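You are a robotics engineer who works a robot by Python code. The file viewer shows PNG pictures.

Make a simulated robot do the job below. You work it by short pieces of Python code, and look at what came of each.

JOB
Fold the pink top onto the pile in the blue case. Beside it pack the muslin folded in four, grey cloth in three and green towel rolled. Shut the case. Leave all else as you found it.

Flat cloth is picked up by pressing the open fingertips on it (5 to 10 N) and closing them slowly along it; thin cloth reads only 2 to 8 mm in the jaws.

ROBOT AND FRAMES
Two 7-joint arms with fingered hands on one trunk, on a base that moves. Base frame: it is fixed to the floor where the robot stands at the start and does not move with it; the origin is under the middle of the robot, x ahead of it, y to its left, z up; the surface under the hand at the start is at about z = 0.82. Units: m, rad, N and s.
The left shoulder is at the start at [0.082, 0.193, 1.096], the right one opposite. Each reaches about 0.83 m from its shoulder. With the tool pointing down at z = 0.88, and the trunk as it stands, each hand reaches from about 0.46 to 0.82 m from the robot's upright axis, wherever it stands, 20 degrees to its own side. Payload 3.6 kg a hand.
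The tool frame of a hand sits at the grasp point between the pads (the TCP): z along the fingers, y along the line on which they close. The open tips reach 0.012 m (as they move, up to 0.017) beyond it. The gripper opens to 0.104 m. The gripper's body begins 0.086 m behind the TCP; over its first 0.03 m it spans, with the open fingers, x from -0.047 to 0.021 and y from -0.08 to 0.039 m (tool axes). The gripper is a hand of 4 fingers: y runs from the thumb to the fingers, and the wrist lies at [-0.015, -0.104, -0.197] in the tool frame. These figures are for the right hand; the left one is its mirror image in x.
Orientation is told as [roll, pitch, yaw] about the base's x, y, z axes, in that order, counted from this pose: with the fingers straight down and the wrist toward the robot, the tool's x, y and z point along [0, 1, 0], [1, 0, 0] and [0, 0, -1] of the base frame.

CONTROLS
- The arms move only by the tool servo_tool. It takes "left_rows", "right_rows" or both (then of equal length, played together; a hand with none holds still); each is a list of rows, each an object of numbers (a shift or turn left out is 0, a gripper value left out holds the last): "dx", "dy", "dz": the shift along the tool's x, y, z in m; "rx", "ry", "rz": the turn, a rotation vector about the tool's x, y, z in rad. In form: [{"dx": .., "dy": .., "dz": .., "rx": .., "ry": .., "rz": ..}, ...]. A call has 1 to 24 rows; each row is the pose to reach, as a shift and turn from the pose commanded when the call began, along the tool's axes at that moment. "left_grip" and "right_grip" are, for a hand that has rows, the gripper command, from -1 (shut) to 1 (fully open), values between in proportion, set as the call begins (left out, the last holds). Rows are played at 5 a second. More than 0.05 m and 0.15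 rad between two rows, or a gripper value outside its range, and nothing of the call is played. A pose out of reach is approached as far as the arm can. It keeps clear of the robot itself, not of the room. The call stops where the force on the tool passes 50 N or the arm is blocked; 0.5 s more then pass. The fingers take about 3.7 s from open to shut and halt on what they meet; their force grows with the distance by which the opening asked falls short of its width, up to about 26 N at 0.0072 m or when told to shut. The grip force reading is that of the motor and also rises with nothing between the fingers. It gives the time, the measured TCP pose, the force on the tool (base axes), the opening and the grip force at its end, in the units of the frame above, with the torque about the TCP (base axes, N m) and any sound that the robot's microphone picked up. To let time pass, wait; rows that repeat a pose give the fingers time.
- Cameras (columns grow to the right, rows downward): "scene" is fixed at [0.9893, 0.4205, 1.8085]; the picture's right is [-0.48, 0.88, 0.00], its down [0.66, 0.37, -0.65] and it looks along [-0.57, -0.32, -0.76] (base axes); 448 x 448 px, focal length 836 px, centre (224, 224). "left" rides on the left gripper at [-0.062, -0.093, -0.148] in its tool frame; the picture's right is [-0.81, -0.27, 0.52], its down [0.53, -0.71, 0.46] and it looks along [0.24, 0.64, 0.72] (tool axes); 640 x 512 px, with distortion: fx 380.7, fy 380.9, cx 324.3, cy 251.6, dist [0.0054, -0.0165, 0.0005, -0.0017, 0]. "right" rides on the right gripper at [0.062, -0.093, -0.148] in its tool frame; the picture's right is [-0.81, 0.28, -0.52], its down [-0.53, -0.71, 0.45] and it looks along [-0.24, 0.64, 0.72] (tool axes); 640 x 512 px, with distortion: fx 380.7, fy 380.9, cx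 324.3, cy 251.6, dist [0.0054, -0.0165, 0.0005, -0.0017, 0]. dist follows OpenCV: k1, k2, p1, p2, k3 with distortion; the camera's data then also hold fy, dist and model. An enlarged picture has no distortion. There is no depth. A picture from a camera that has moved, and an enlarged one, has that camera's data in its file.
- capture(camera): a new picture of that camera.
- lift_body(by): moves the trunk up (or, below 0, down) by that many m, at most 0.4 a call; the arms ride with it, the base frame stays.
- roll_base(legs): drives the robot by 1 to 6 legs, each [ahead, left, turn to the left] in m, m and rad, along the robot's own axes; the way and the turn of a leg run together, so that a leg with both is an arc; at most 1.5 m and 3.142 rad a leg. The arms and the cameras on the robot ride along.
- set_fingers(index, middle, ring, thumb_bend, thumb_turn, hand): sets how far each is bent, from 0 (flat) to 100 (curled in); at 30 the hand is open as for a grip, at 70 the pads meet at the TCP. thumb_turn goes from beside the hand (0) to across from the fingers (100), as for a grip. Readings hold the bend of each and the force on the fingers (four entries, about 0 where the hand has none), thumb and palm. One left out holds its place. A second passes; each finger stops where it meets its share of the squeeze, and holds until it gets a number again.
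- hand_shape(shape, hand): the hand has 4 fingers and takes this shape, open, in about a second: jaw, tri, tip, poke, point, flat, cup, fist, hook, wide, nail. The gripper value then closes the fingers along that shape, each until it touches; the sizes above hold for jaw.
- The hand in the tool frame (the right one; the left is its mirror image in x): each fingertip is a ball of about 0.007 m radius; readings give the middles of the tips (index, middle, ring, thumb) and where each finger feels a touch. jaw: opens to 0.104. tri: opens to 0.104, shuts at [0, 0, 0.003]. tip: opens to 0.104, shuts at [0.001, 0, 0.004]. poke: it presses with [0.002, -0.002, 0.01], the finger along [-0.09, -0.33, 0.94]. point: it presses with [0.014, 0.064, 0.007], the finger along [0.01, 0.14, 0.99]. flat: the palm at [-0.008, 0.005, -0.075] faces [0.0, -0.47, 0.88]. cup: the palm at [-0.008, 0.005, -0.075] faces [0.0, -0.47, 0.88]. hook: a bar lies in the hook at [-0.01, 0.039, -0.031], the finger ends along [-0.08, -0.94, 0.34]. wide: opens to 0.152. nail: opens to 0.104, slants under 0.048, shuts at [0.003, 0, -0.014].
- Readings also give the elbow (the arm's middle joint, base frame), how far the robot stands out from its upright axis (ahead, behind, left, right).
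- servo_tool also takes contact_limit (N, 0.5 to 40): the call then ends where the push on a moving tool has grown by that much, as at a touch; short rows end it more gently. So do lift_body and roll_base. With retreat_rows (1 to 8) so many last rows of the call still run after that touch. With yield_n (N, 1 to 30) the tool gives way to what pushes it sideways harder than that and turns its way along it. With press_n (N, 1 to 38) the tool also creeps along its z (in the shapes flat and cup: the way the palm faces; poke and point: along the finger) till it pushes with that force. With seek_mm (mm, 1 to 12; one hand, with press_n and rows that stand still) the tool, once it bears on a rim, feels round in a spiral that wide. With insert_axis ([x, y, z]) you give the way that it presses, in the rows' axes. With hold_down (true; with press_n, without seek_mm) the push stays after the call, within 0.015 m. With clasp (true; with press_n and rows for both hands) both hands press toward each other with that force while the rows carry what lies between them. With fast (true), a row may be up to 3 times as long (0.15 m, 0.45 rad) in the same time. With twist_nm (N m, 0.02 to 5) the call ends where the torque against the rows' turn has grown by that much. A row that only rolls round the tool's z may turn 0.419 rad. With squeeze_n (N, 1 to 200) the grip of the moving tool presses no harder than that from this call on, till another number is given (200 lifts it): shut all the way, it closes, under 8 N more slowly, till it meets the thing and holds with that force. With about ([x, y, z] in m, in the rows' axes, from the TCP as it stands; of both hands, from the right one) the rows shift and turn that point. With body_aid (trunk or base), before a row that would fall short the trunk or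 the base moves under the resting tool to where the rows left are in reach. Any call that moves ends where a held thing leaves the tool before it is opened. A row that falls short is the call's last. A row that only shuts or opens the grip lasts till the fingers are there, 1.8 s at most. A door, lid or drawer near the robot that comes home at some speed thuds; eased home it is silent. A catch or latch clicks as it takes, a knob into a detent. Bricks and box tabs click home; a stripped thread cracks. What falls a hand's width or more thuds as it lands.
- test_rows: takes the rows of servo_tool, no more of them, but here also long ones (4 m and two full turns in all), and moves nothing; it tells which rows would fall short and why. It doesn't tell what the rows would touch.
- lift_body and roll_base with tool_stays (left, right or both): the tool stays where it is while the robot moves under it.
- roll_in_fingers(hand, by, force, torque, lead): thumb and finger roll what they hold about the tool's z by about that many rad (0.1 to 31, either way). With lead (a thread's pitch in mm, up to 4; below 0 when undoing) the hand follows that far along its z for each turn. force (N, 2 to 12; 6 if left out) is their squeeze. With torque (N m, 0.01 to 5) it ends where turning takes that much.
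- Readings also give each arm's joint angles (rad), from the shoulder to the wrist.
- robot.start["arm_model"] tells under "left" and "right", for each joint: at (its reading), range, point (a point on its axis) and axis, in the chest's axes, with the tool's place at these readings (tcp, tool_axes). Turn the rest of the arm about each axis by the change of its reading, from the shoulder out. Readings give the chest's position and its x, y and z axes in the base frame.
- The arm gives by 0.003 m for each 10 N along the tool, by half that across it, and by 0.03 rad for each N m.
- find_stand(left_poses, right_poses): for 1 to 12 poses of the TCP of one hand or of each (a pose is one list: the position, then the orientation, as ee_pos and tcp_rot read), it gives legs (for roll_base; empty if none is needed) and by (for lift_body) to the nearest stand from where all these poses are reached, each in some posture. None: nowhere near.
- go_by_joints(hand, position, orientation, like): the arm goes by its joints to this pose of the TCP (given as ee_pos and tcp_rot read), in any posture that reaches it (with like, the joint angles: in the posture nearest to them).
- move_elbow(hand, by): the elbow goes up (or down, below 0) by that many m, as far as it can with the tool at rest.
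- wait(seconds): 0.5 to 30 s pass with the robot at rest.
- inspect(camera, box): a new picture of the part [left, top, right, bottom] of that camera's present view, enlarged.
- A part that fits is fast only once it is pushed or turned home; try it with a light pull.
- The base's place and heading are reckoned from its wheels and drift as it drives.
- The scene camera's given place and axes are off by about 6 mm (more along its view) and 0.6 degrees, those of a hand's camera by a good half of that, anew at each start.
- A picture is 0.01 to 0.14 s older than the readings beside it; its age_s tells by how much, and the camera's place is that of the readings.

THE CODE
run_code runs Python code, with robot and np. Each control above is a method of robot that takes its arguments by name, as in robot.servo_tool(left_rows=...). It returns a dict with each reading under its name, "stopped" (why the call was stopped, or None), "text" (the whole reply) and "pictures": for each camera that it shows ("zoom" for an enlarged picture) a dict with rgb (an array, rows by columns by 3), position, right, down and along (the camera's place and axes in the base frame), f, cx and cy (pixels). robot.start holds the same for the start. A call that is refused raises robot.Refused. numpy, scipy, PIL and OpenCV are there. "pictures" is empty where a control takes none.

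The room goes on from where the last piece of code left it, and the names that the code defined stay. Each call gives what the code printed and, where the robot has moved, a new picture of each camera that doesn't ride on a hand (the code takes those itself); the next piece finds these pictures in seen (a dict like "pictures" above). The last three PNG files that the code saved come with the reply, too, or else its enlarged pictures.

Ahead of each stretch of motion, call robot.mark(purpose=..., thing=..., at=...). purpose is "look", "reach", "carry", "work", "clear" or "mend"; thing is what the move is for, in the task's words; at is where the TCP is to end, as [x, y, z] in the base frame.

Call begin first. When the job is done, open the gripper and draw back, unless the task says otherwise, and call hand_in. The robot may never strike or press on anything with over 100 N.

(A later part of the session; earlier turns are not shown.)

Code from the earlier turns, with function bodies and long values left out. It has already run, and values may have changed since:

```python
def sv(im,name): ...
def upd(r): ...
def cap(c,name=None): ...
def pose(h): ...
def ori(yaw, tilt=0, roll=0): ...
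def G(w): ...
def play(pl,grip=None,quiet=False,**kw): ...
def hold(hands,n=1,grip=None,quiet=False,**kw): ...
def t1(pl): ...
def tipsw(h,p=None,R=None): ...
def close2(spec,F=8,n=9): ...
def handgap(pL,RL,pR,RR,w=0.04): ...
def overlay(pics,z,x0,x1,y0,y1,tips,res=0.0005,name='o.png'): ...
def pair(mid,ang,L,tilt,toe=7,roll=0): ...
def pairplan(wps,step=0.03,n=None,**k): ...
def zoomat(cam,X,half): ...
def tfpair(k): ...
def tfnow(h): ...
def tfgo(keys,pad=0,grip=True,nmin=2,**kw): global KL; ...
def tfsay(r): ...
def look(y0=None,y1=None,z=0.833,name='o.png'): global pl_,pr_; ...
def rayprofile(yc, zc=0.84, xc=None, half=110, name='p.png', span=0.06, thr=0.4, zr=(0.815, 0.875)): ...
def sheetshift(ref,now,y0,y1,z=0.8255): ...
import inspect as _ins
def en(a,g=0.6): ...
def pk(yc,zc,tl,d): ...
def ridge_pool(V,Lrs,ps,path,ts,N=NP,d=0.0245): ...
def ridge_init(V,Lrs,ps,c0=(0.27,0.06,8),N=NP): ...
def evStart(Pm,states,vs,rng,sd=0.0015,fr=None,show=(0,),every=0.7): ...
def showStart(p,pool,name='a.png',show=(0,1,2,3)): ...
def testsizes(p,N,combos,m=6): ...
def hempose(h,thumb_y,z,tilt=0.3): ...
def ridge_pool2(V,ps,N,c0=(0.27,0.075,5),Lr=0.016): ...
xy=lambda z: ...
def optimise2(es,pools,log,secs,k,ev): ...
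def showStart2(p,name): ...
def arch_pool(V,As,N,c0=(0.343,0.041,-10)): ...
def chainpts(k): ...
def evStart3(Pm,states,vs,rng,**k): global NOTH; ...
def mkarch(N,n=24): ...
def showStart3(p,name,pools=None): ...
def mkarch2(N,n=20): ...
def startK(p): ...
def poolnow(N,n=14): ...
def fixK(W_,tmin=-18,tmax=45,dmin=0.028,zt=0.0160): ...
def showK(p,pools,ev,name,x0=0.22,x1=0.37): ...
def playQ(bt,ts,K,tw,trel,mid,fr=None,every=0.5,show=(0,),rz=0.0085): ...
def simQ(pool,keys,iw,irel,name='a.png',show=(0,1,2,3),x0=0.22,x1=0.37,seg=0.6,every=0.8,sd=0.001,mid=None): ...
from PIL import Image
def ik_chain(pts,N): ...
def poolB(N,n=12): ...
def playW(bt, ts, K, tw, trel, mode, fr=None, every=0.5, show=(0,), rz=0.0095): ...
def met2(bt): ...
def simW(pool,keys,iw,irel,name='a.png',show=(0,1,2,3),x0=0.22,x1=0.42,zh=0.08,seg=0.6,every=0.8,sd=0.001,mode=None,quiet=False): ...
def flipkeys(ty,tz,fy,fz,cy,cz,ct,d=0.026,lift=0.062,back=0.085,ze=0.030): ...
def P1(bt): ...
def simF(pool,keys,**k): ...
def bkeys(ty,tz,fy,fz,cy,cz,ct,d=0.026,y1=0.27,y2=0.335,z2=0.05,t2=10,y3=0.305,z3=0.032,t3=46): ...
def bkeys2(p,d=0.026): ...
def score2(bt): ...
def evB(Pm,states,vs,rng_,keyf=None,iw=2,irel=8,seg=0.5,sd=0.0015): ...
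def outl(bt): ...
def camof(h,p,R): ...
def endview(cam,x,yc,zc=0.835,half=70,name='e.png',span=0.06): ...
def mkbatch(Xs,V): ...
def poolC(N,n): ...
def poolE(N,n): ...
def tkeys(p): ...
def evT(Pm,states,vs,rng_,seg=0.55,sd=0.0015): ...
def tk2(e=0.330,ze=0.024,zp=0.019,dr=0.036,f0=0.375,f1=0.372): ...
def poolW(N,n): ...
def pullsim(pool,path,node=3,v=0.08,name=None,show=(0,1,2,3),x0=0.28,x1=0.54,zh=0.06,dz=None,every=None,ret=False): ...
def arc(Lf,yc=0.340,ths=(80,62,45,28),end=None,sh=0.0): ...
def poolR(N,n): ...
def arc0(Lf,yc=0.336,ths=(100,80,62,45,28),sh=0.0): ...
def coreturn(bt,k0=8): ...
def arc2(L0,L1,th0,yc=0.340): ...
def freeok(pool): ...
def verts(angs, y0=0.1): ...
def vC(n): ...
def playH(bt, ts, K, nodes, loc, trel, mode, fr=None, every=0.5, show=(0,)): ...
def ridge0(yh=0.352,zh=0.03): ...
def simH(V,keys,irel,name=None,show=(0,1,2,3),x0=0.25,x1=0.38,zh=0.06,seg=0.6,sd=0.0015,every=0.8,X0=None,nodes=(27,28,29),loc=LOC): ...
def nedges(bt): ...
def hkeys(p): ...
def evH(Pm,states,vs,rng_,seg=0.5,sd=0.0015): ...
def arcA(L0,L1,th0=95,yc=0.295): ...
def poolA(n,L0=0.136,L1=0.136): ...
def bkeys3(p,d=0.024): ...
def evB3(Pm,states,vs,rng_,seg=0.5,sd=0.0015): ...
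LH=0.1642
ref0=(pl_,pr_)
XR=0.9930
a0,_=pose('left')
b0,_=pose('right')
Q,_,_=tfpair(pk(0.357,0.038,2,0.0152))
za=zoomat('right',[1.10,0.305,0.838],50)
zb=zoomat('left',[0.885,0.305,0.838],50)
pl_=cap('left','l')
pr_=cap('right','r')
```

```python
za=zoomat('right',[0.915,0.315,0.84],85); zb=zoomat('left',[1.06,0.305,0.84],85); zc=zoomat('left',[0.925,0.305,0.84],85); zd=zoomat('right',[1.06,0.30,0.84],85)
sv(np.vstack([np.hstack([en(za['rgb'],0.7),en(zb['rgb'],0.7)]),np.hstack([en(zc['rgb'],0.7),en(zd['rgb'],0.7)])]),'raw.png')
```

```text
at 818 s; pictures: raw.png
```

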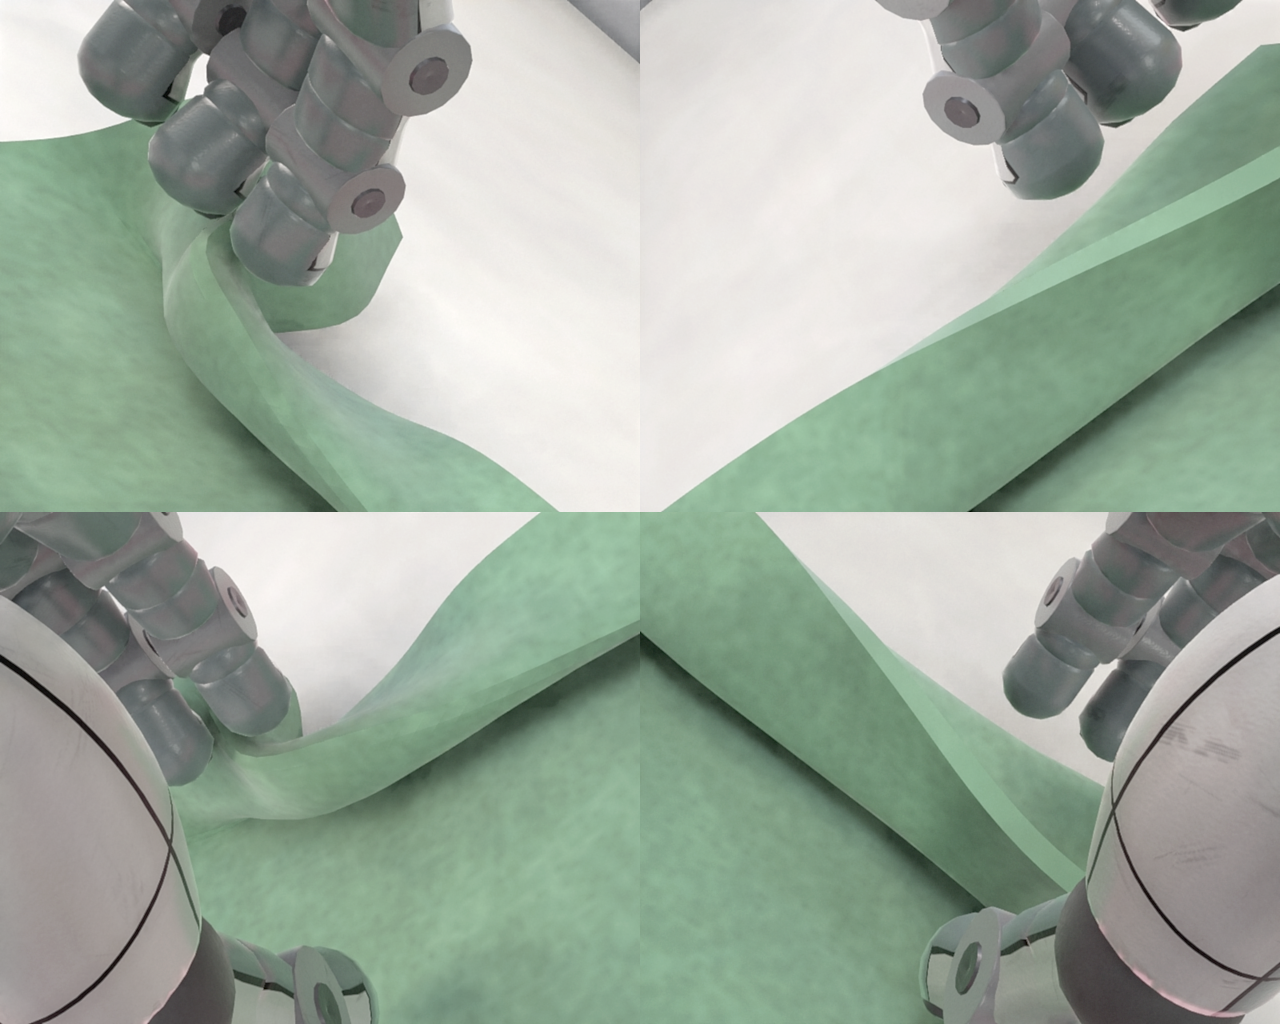

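```python
robot.mark(purpose='mend',thing='green towel',at=[0.9115,0.165,0.836])
a0,_=pose('left'); b0,_=pose('right'); print(a0,b0)
pl=pairplan([([XR,0.288,0.875],0,LH,13,8),([XR,0.23,0.885],0,LH,6,8),([XR,0.160,0.875],0,LH,0,8)],step=0.028); assert t1(pl)==['every row is in reach']
r=play(pl,grip={'left':G(0.030),'right':G(0.030)})
KL=tuple((tfnow('left')+tfnow('right'))/2)
look(0.07,0.38,z=0.827)
sv(np.hstack([en(pl_['rgb'],0.8),en(pr_['rgb'],0.8)]),'raw.png')
```

```text
[0.911  0.2934 0.8492] [1.0752 0.2942 0.8493]
t=820.3 stop=None
 left pos=[0.9104 0.1598 0.8747] rot=[ 0.   0.2 82. ] F=[-0.2, 0.4, 0.2] w=0.0317 gf=0.1 ff=[0.0, 0.0, 0.0, 0.1, 0.0, 0.0]
 right pos=[1.0756 0.1596 0.875 ] rot=[ 0.   0.1 98. ] F=[0.2, 1.0, 0.3] w=0.0308 gf=0.1 ff=[0.1, 0.0, 0.0, 0.1, 0.0, 0.1]
at 820 s; pictures: scene, r.png, o.png, raw.png
```

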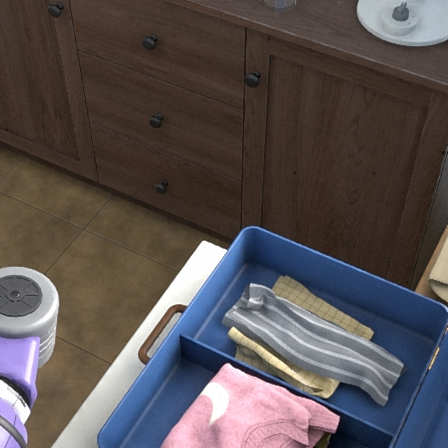

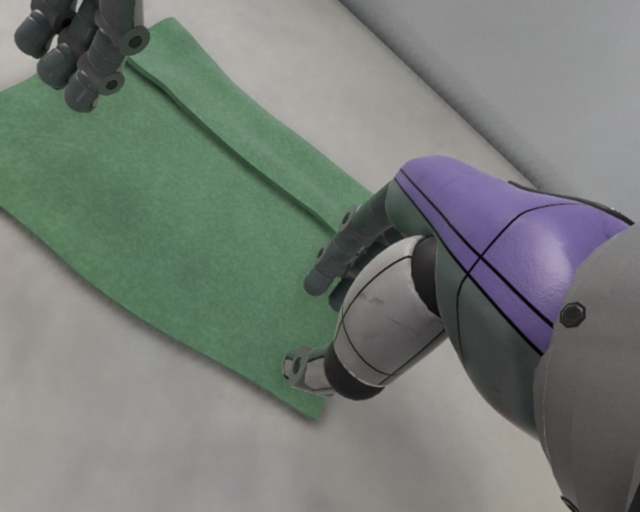

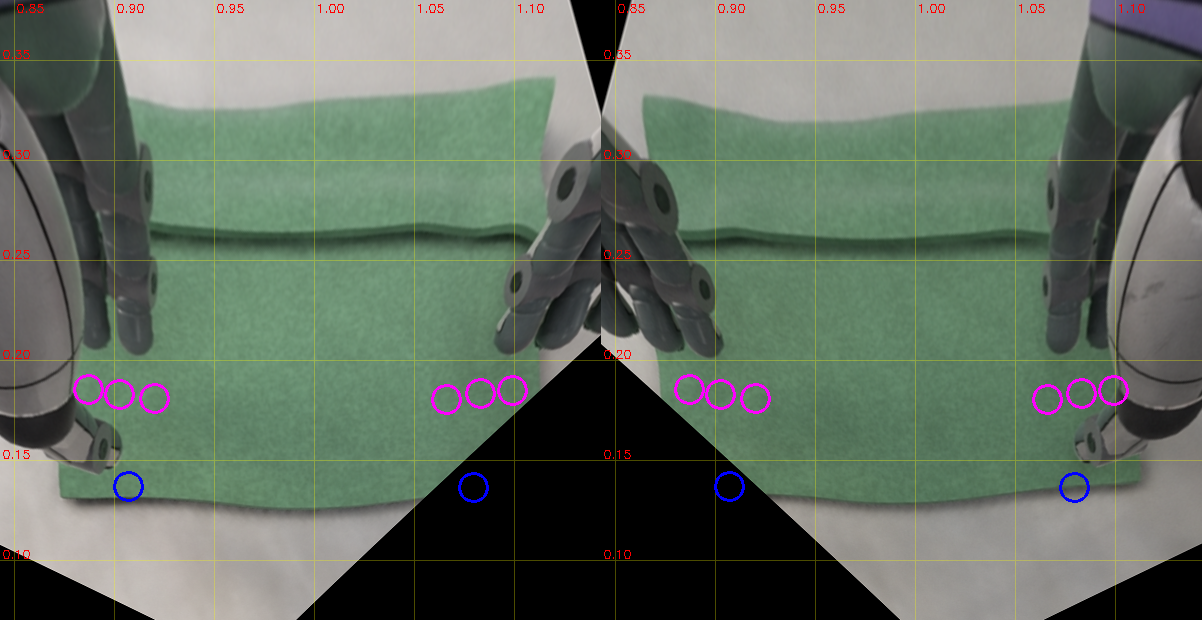

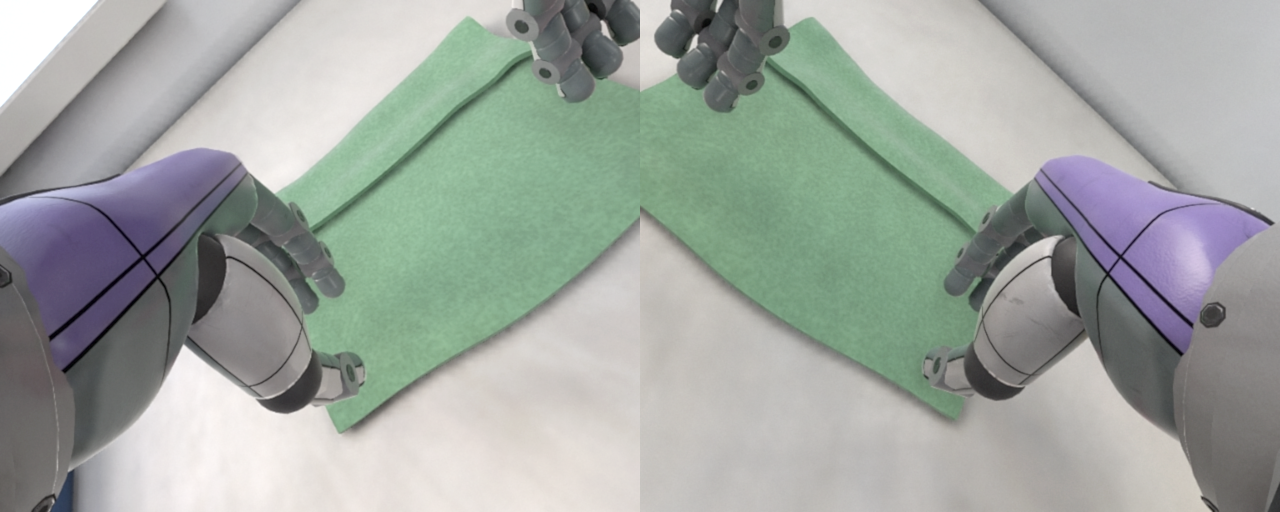

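```python
pts=rayprofile(0.29,0.835,0.993,half=110,span=0.05,name='p.png',thr=0.4)
robot.mark(purpose='work',thing='green towel',at=[0.911,0.268,0.838])
r=tfgo([(0.215,0.035,0.260,0.040),(0.226,0.0108,0.271,0.0168)],pad=0,grip=False)
look(0.20,0.38,z=0.832); ref1=(pl_,pr_); sv(np.array(Image.open('p.png')),'q.png')
```

```text
t=823.0 stop=None
  left [0.2251 0.0129 0.2695 0.0163] tilt 8 F [-0.4, 0.2, 0.2] w 0.0317 gf 0.0
  right [0.2258 0.0108 0.2699 0.0169] tilt 9 F [0.1, 0.9, 1.5] w 0.0308 gf 0.1
at 823 s; pictures: scene, r.png, o.png, q.png
```

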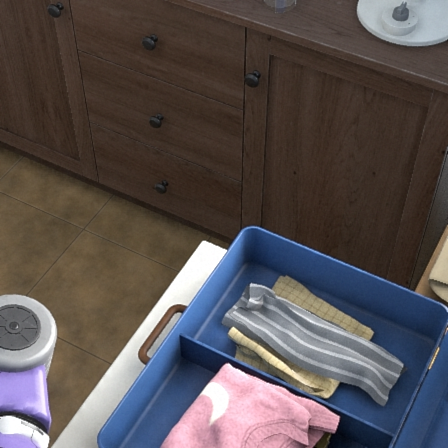

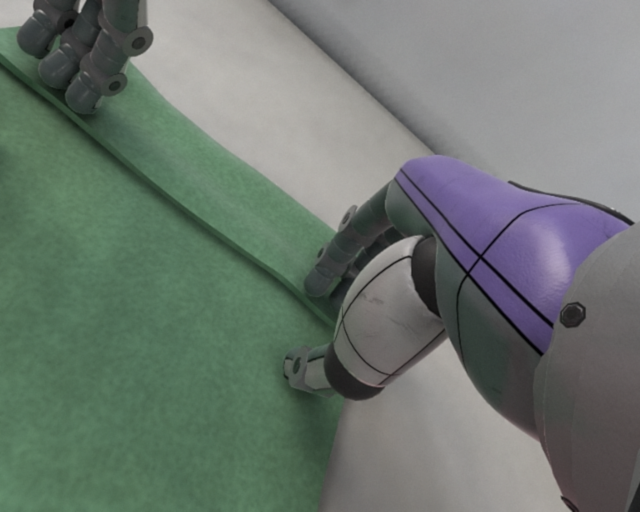

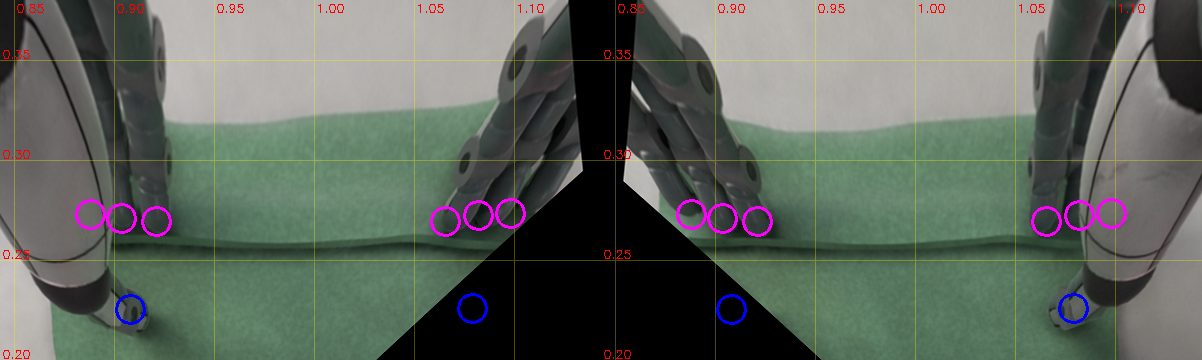

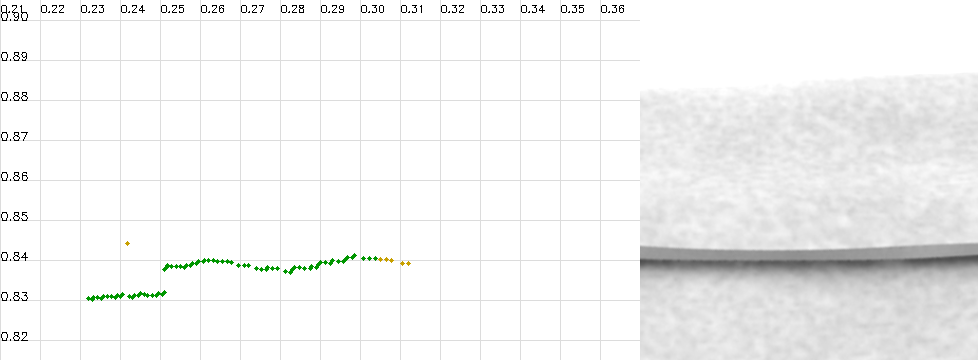

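```python
ZOFF={'left':-0.0007,'right':0.0}
r=tfgo([(0.226,0.0102,0.297,0.0160)],pad=0,nmin=5)
look(0.20,0.38,z=0.832); print(sheetshift(ref1,(pl_,pr_),0.215,0.245))
pts=rayprofile(0.305,0.838,0.993,half=110,span=0.05,name='p.png',thr=0.4); sv(np.hstack([en(pl_['rgb'],0.8),en(pr_['rgb'],0.8)]),'raw.png')
```

```text
t=824.5 stop=None
  left [0.2293 0.0103 0.2914 0.0152] tilt 5 F [-0.2, 0.0, 1.5] w 0.0506 gf 10.8
  right [0.2439 0.0143 0.2833 0.0165] tilt 6 F [0.5, 0.5, 0.3] w 0.0363 gf 4.6
[(0.31, np.float64(-0.0012), np.float64(0.0048)), (0.25, np.float64(-0.0012), np.float64(0.0092))]
at 825 s; pictures: scene, o.png, p.png, raw.png
```

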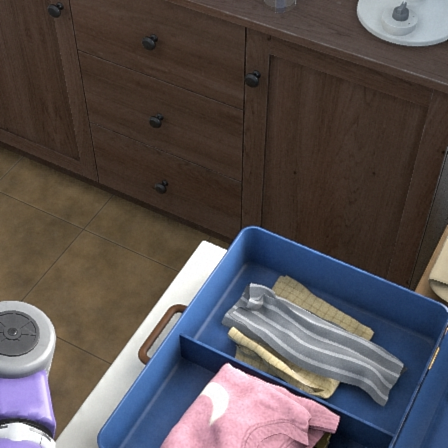

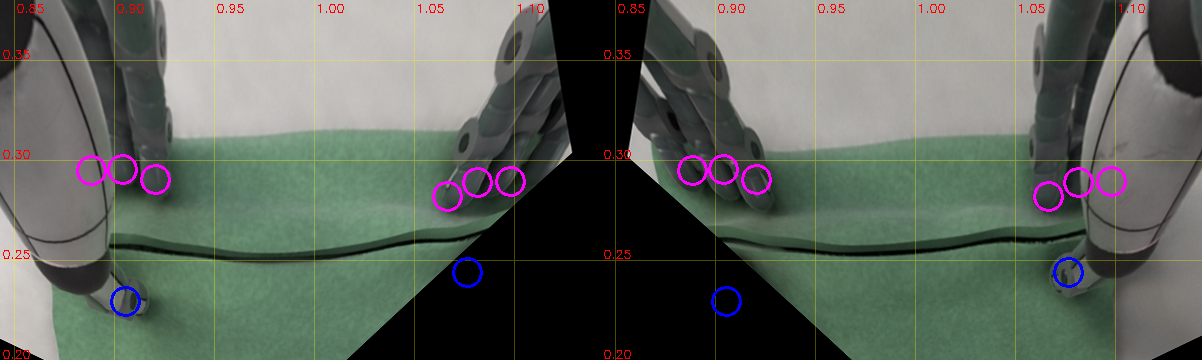

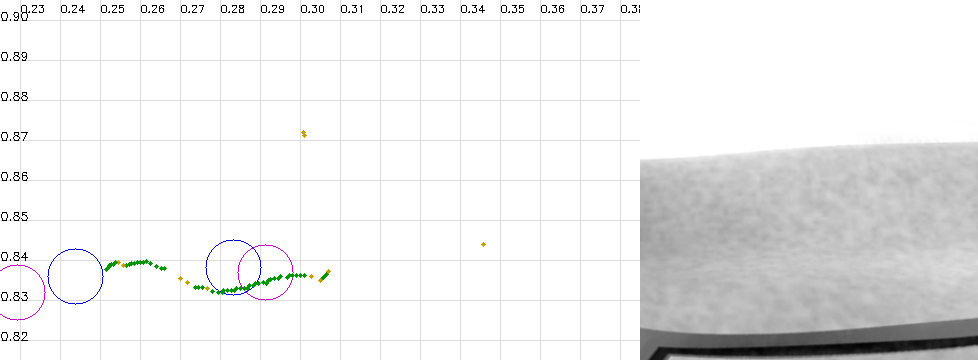

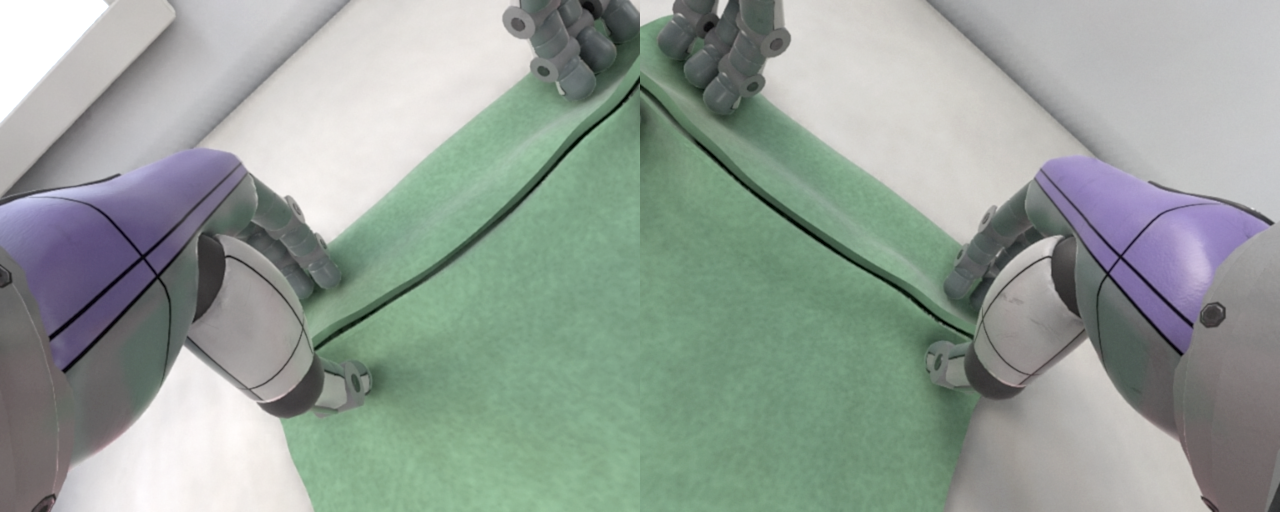

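```python
print(r['text'][:1800])
za=zoomat('right',[0.915,0.275,0.835],70); zb=zoomat('left',[1.07,0.275,0.835],70); zc=zoomat('left',[0.915,0.265,0.835],85); zd=zoomat('right',[1.07,0.265,0.835],85)
sv(np.vstack([np.hstack([en(za['rgb'],0.7),en(zb['rgb'],0.7)]),np.hstack([en(zc['rgb'],0.7),en(zd['rgb'],0.7)])]),'raw.png')
```

```text
t: 824.5
left_ee_pos: [0.9107, 0.2607, 0.838]
left_tcp_rot: [0.012, -0.094, 1.429]
left_force: [-0.2, 0.0, 1.5]
left_ft_torque: [-0.06, -0.01, -0.02]
left_gripper_width: 0.0506
left_gripper_force: 10.8
left_shape: jaw
left_bend: [52.0, 50.0, 52.0, 51.0, 100.0]
left_finger forces: [0.1, 0.0, 0.1, 0.1, 0.0, 0.0]
left_fingertips: [[-0.006, 0.0304, 0.0041], [0.011, 0.033, 0.0039], [0.0264, 0.0309, -0.0004], [0.0003, -0.0322, 0.003]]
left_joint angles: [1.81, 0.579, -1.372, 1.667, 0.675, -1.196, 1.035]
left_elbow: [0.642, -0.022, 1.021]
right_ee_pos: [1.0753, 0.2613, 0.8392]
right_tcp_rot: [-0.014, -0.098, 1.71]
right_force: [0.5, 0.5, 0.3]
right_ft_torque: [-0.09, 0.05, 0.04]
right_gripper_width: 0.0363
right_gripper_force: 4.6
right_shape: jaw
right_bend: [60.0, 57.0, 57.0, 59.0, 100.0]
right_finger forces: [0.1, 0.1, 0.1, 0.1, 0.0, 0.0]
right_fingertips: [[0.0059, 0.0211, 0.0033], [-0.0102, 0.0259, 0.0029], [-0.0267, 0.0247, 0.0001], [0.0008, -0.0177, 0.0015]]
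right_joint angles: [1.784, 0.614, -1.328, 1.665, 0.691, -1.166, 0.956]
right_elbow: [1.331, -0.04, 1.017]
left joints allow a turn about the tool's z of: [1.92, -1.92]
right joints allow a turn about the tool's z of: [2.094, -1.92]
trunk travel left (down, up): [-0.335, 0.201]
robot x, y, heading: [0.9762, -0.3732, 1.548]
stands out: [0.7, 0.28, 0.41, 0.42]
chest position: [0.977, -0.3082, 1.1148]
chest axes: [[0.0135, 0.8442, -0.5359], [-0.9999, 0.016, 0.0], [0.0086, 0.5358, 0.8443]]
stops so far: 1
at 825 s; pictures: raw.png
```

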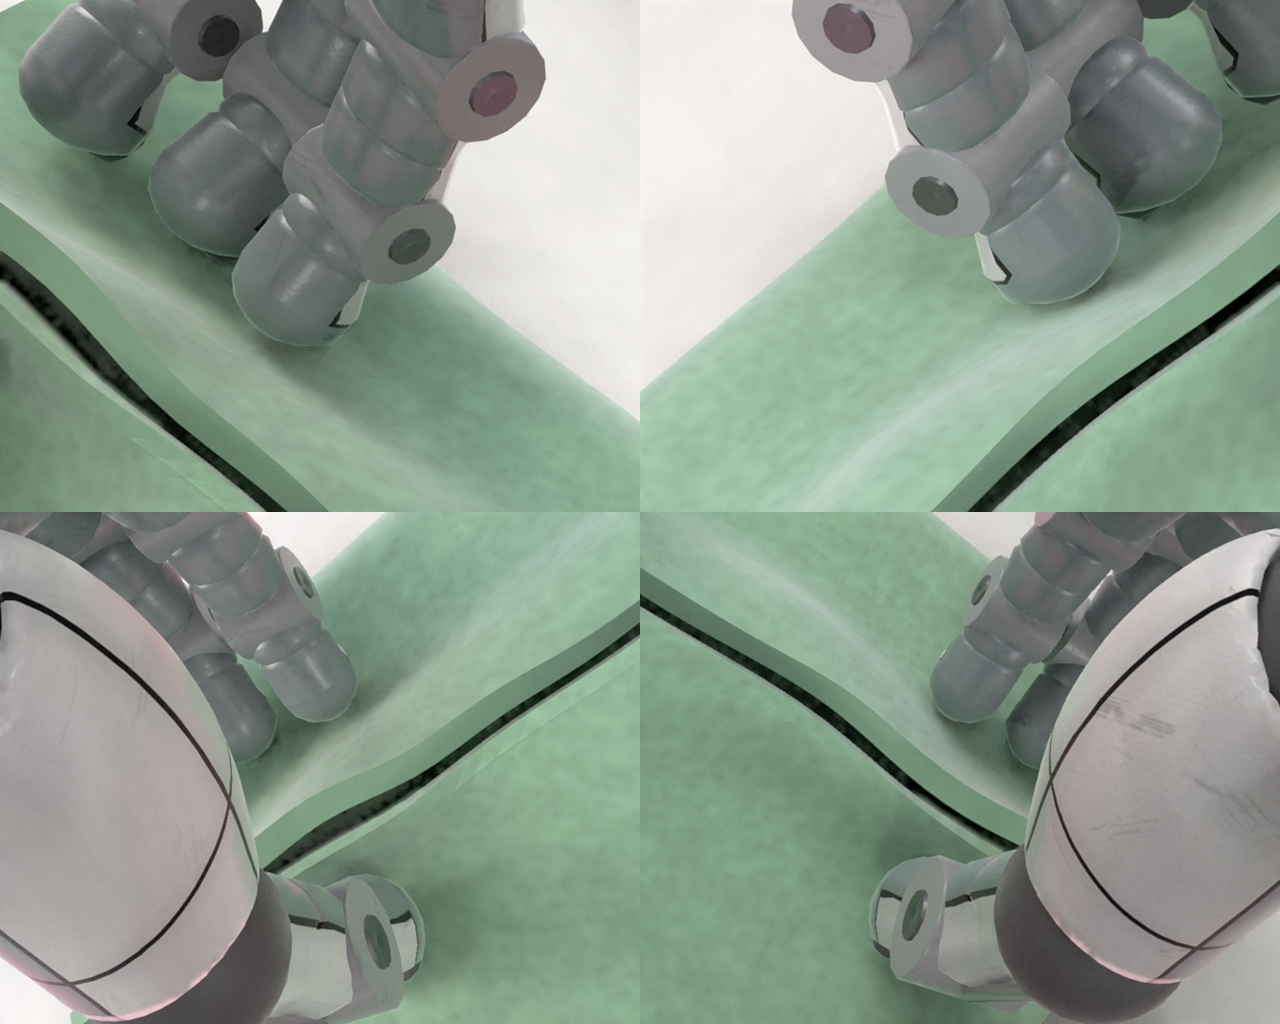

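```python
r=upd(robot.wait(seconds=0.5)); tfsay(r); print(r['left_bend'],r['right_bend'])
look(0.20,0.38,z=0.832)
```

```text
t=825.7 stop=None
  left [0.239  0.0106 0.2825 0.0142] tilt 6 F [-0.2, 0.2, 0.9] w 0.0308 gf 1.0
  right [0.2398 0.0124 0.28   0.0151] tilt 6 F [0.4, 0.7, 0.4] w 0.0268 gf 0.6
[60.0, 59.0, 63.0, 58.0, 100.0] [61.0, 61.0, 65.0, 58.0, 100.0]
at 826 s; pictures: scene, l.png, r.png, o.png
```

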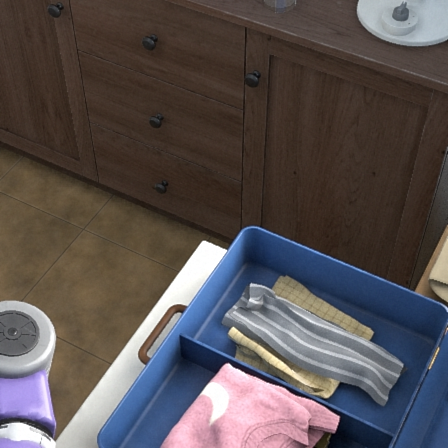

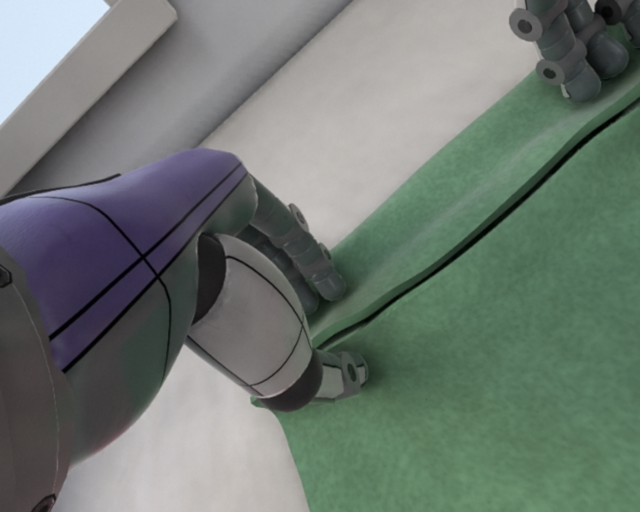

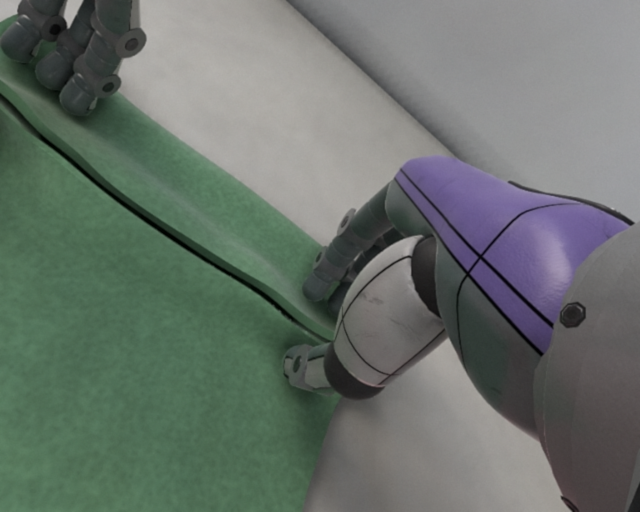

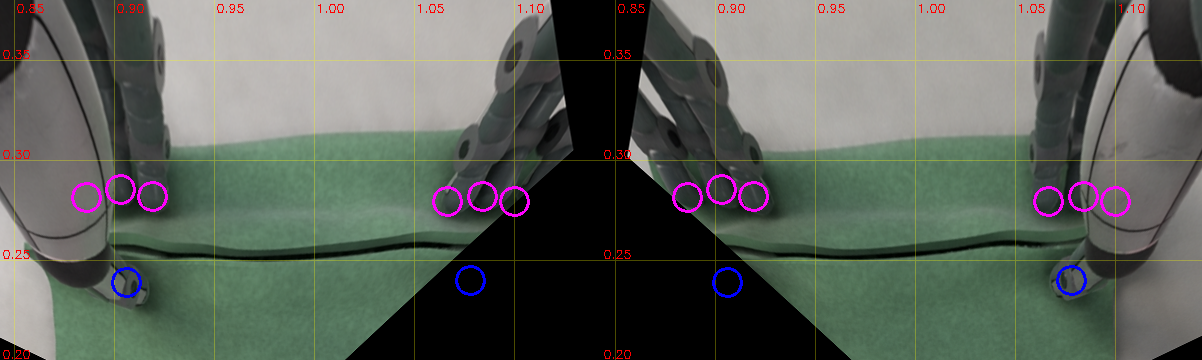

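```python
robot.mark(purpose='mend',thing='green towel',at=[0.911,0.186,0.836])
ZOFF={'left':0.0,'right':0.0}
pl=pairplan([([XR,0.260,0.852],0,LH,6,8),([XR,0.235,0.868],0,LH,3,8),([XR,0.185,0.862],0,LH,0,8)],step=0.018); assert t1(pl)==['every row is in reach']
r=play(pl,grip={'left':G(0.034),'right':G(0.034)})
KL=tuple((tfnow('left')+tfnow('right'))/2)
look(0.10,0.36,z=0.827)
```

```text
t=827.6 stop=None
 left pos=[0.9116 0.1853 0.8625] rot=[-0.1  0.1 82.3] F=[-0.2, 0.4, 0.2] w=0.0339 gf=0.0 ff=[0.0, 0.1, 0.0, 0.0, 0.1, 0.1]
 right pos=[1.0748 0.1849 0.8613] rot=[ 0.  -0.2 98. ] F=[0.1, 1.2, 0.4] w=0.0341 gf=0.1 ff=[0.0, 0.0, 0.0, 0.1, 0.0, 0.1]
at 828 s; pictures: scene, l.png, r.png, o.png
```

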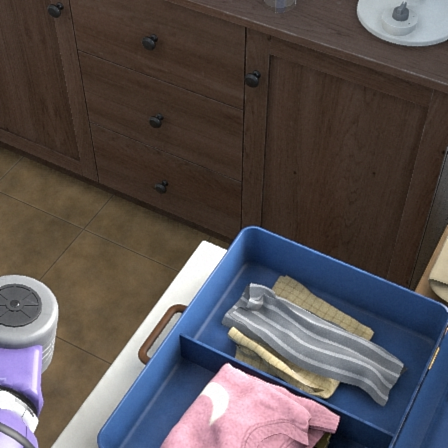

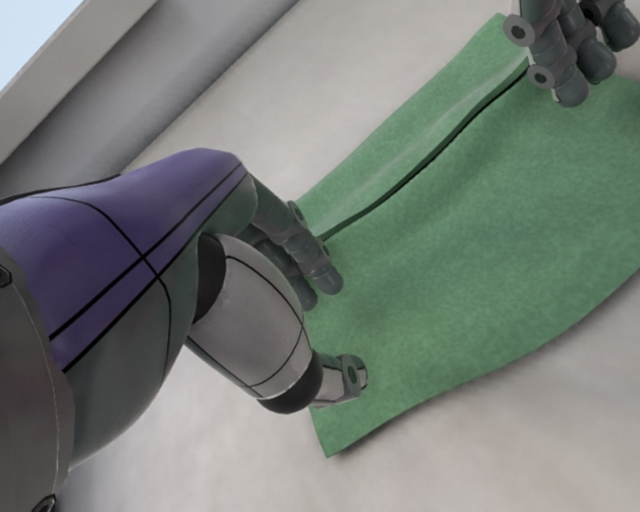

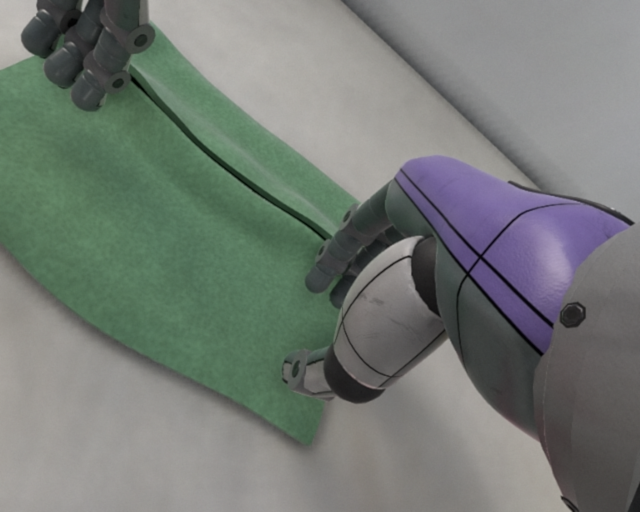

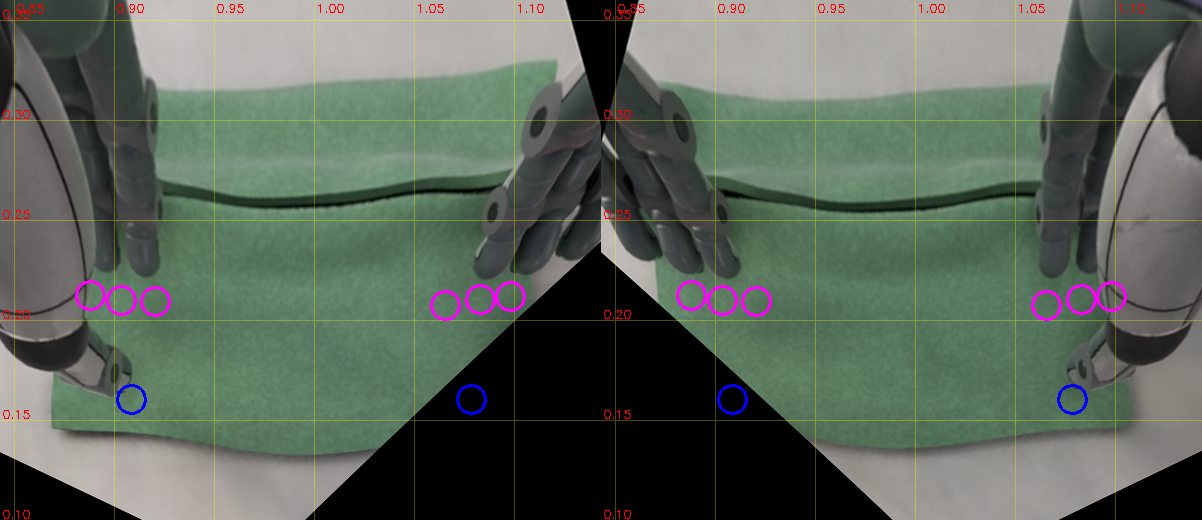

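```python
robot.mark(purpose='reach',thing='green towel',at=[0.911,0.197,0.835])
XR=0.9915; ANG=0.6
r=tfgo([(0.173,0.021,0.222,0.021),(0.173,0.0112,0.222,0.0112)],pad=0,grip=False)
r=hold(['left','right'],n=4,press_n=8,quiet=True); tfsay(r)
robot.mark(purpose='work',thing='green towel',at=[0.911,0.335,0.838])
r=close2({'left':0.0,'right':0.0},F=8,n=10); tfsay(r)
a0,_=pose('left'); b0,_=pose('right'); m0=(a0+b0)/2; L0=np.linalg.norm(b0-a0); print(m0,L0)
pl=pairplan([(m0+[0,0.004,0.05],0.3,L0+0.0015,2,8)],step=0.022); assert t1(pl)==['every row is in reach']
r=play(pl)
pl_=cap('left','l'); pr_=cap('right','r'); sv(np.hstack([en(pl_['rgb'],0.8),en(pr_['rgb'],0.8)]),'raw.png')
```

```text
t=829.0 stop=None
  left [0.1717 0.0106 0.2209 0.0119] tilt 1 F [-0.4, 0.3, 1.0] w 0.0339 gf 0.1
  right [0.174  0.0113 0.2219 0.0116] tilt 1 F [0.5, 1.2, 0.8] w 0.0341 gf 0.1
t=830.3 stop=None
  left [0.1716 0.0082 0.2209 0.0097] tilt 1 F [-0.8, 0.3, 7.7] w 0.0345 gf 0.1
  right [0.174  0.0092 0.2219 0.0095] tilt 1 F [0.9, 0.3, 8.4] w 0.0330 gf 0.1
t=834.2 stop=None
 left pos=[0.9099 0.1968 0.8345] rot=[-0.1 -1.3 82.2] F=[1.9, 0.2, 7.9] w=0.0000 gf=25.8 ff=[0.0, 0.0, 0.0, 0.0, 0.0, 0.1]
 right pos=[1.0717 0.1989 0.8339] rot=[ 0.2 -1.4 98.5] F=[-1.9, -0.9, 8.5] w=0.0000 gf=26.5 ff=[0.1, 0.0, 0.1, 0.0, 0.0, 0.0]
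t=834.2 stop=None
  left [0.1866 0.0096 0.2016 0.0084] tilt 1 F [1.9, 0.2, 7.9] w 0.0000 gf 25.8
  right [0.1971 0.0113 0.1989 0.0093] tilt 1 F [-1.9, -0.9, 8.5] w 0.0000 gf 26.5
[0.9908 0.1978 0.8342] 0.16181473974888697
t=836.2 stop=None
 left pos=[0.9085 0.2016 0.879 ] rot=[ 0.9 -1.8 82.7] F=[-0.4, 0.6, -0.1] w=0.0000 gf=25.7 ff=[0.0, 0.1, 0.0, 0.1, 0.1, 0.1]
 right pos=[1.0733 0.2021 0.8791] rot=[-0.3 -1.7 98.3] F=[0.0, 0.9, 0.5] w=0.0000 gf=3.0 ff=[0.0, 0.1, 0.0, 0.1, 0.1, 0.0]
  !! left off by 0.005
  !! right off by 0.005
at 836 s; pictures: scene, l.png, r.png, raw.png
```

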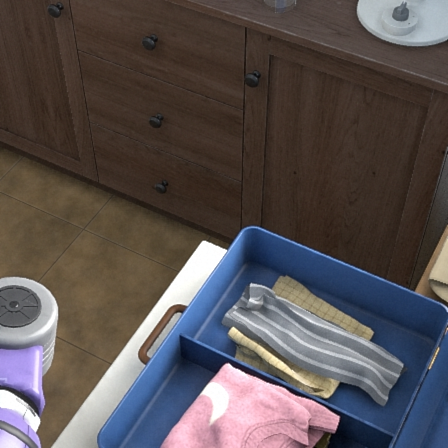

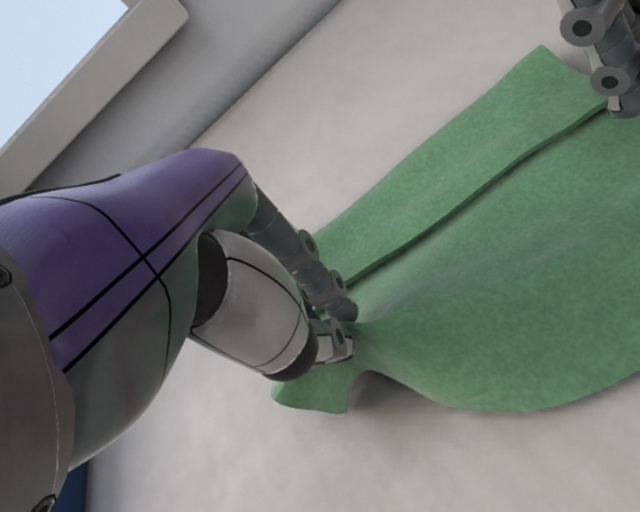

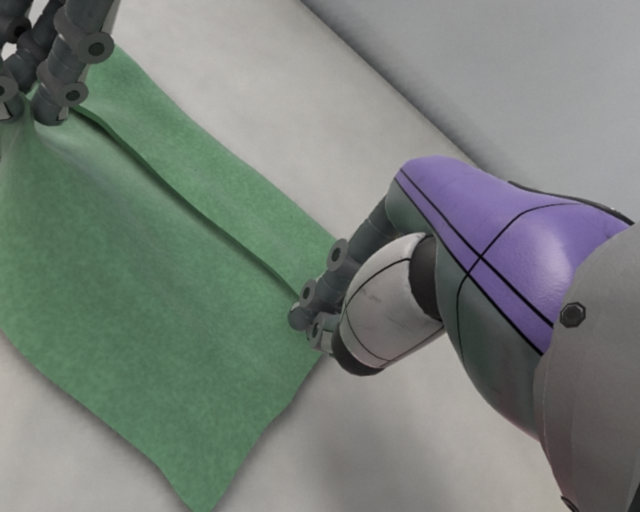

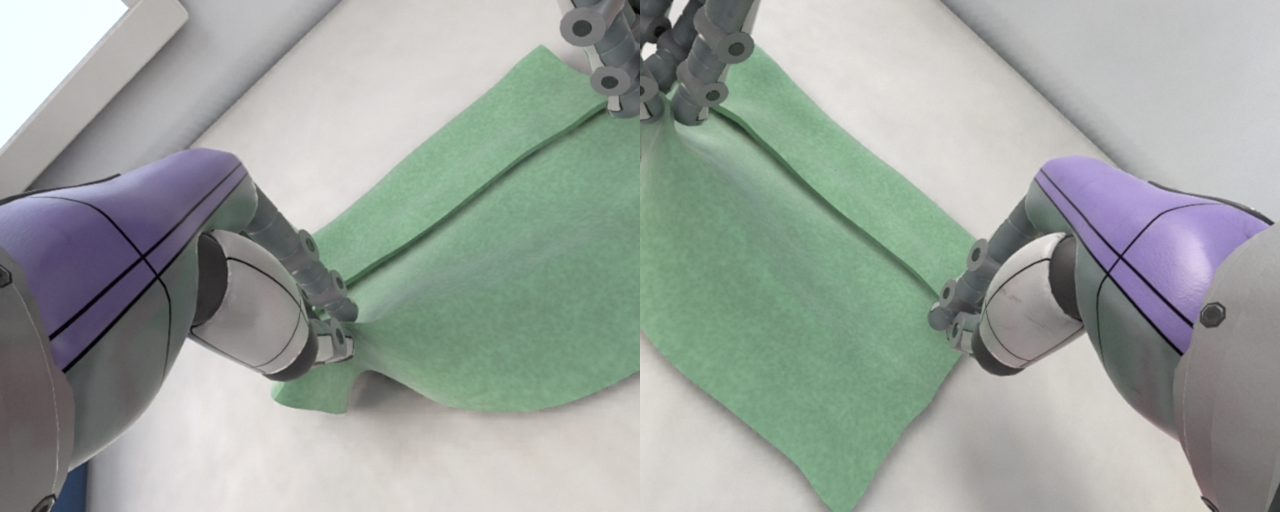

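```python
overlay([pr_],0.827,XR-0.05,XR+0.16,0.09,0.30,[tipsw('right')],res=0.0003,name='o.png'); print(tipsw('right'),tipsw('left'))
```

```text
[[1.0662 0.2007 0.8762]
 [1.085  0.2071 0.8741]
 [1.0997 0.2101 0.8798]
 [1.0762 0.2006 0.8793]] [[0.9158 0.2064 0.8744]
 [0.8968 0.2069 0.8755]
 [0.8812 0.205  0.8794]
 [0.907  0.1927 0.8761]]
at 836 s; pictures: o.png
```

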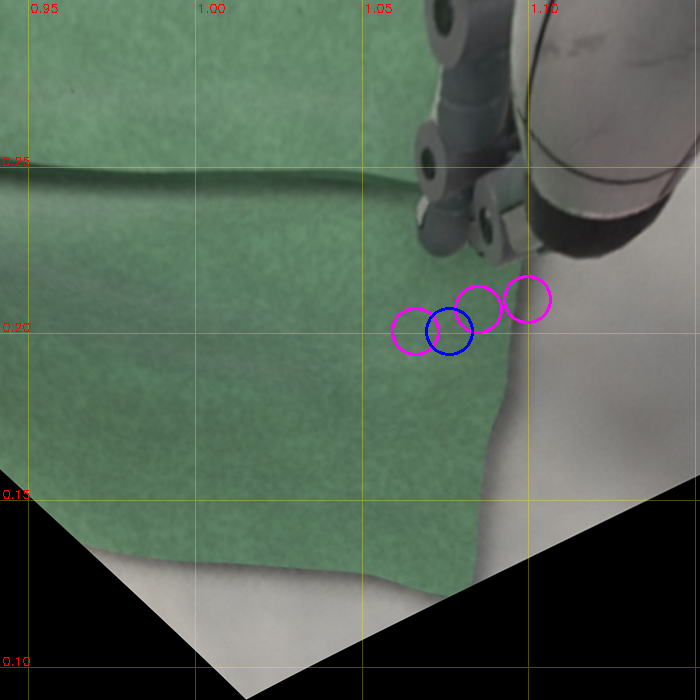

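```python
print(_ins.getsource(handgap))
A_=pose('left')
for x_,yaw in [(1.060,98),(1.060,102),(1.064,100),(1.064,104)]:
    try: print(x_,yaw,handgap(A_,(np.array([x_,0.178,0.836]),ori(yaw,0))),handgap(A_,(np.array([x_,0.18,0.879]),ori(yaw,0))))
    except Exception as e: print(e); break
print(handgap(*pair([1,0.2,0.85],0,0.163,0,8)))
```

```text
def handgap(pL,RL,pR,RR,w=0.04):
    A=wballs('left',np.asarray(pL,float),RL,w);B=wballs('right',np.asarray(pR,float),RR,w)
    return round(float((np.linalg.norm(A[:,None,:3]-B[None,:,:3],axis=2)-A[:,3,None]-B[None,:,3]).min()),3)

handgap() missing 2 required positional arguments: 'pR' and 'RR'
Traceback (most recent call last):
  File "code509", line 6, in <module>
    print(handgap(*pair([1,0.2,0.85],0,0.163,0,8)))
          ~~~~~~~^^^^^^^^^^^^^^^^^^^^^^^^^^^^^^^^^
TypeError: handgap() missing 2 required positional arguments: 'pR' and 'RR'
at 836 s; pictures: none, as the robot has not moved
```

```python
A_=pose('left')
for x_,yaw in [(1.060,98),(1.060,102),(1.064,100),(1.064,104)]:
    print(x_,yaw,handgap(*A_,np.array([x_,0.178,0.836]),ori(yaw,0)),handgap(*A_,np.array([x_,0.185,0.865]),ori(yaw,0)),handgap(*A_,np.array([x_,0.20,0.879]),ori(yaw,0)))
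B_=pair([1,0.2,0.85],0,0.163,0,8); print(handgap(*B_[0],*B_[1])); B_=pair([1,0.2,0.85],0,0.157,0,10); print(handgap(*B_[0],*B_[1]))
```

```text
1.06 98 0.024 0.011 0.009
1.06 102 0.031 0.019 0.016
1.064 100 0.031 0.019 0.016
1.064 104 0.038 0.027 0.024
0.023
0.025
at 836 s; pictures: none, as the robot has not moved
```

```python
robot.mark(purpose='mend',thing='green towel',at=[1.061,0.180,0.835])
a=(np.array([1.061,0.180,0.8375]),ori(100.5,0)); p_0,R_0=pose('right')
pl={'right':[(p_0*0.7+a[0]*0.3,R_0),(p_0*0.35+a[0]*0.65+[0,-0.003,0.003],a[1]),(a[0]+[0,0,0.012],a[1]),(a[0]+[0,0,0.007],a[1]),(a[0]+[0,0,0.003],a[1]),a,(a[0]-[0,0,0.002],a[1])]}
assert t1(pl)==['every row is in reach']
r=play(pl,grip={'right':G(0.030)})
pr_=cap('right','r'); overlay([pr_],0.827,XR-0.02,XR+0.14,0.10,0.26,[tipsw('right')],res=0.0003,name='o.png')
r=hold(['right'],n=4,press_n=8,quiet=True)
r=close2({'right':0.0},F=8,n=9); print(tipsw('right'))
pr_=cap('right','r'); pl_=cap('left','l'); sv(np.hstack([en(pl_['rgb'],0.8),en(pr_['rgb'],0.8)]),'raw.png')
```

```text
t=838.1 stop=None
 right pos=[1.0617 0.1796 0.8359] rot=[ -0.2   0.2 100.4] F=[0.3, 0.9, 1.6] w=0.0279 gf=0.0 ff=[0.1, 0.0, 0.0, 0.0, 0.1, 0.1]
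t=842.9 stop=None
 right pos=[1.0613 0.1801 0.8349] rot=[ -0.2   0.  100.4] F=[0.3, 0.5, 7.6] w=0.0000 gf=25.8 ff=[0.1, 0.1, 0.0, 0.1, 0.0, 0.0]
[[1.0545 0.1835 0.829 ]
 [1.0746 0.1862 0.8313]
 [1.0882 0.1849 0.8354]
 [1.0622 0.1681 0.8313]]
at 843 s; pictures: scene, r.png, l.png, raw.png
```

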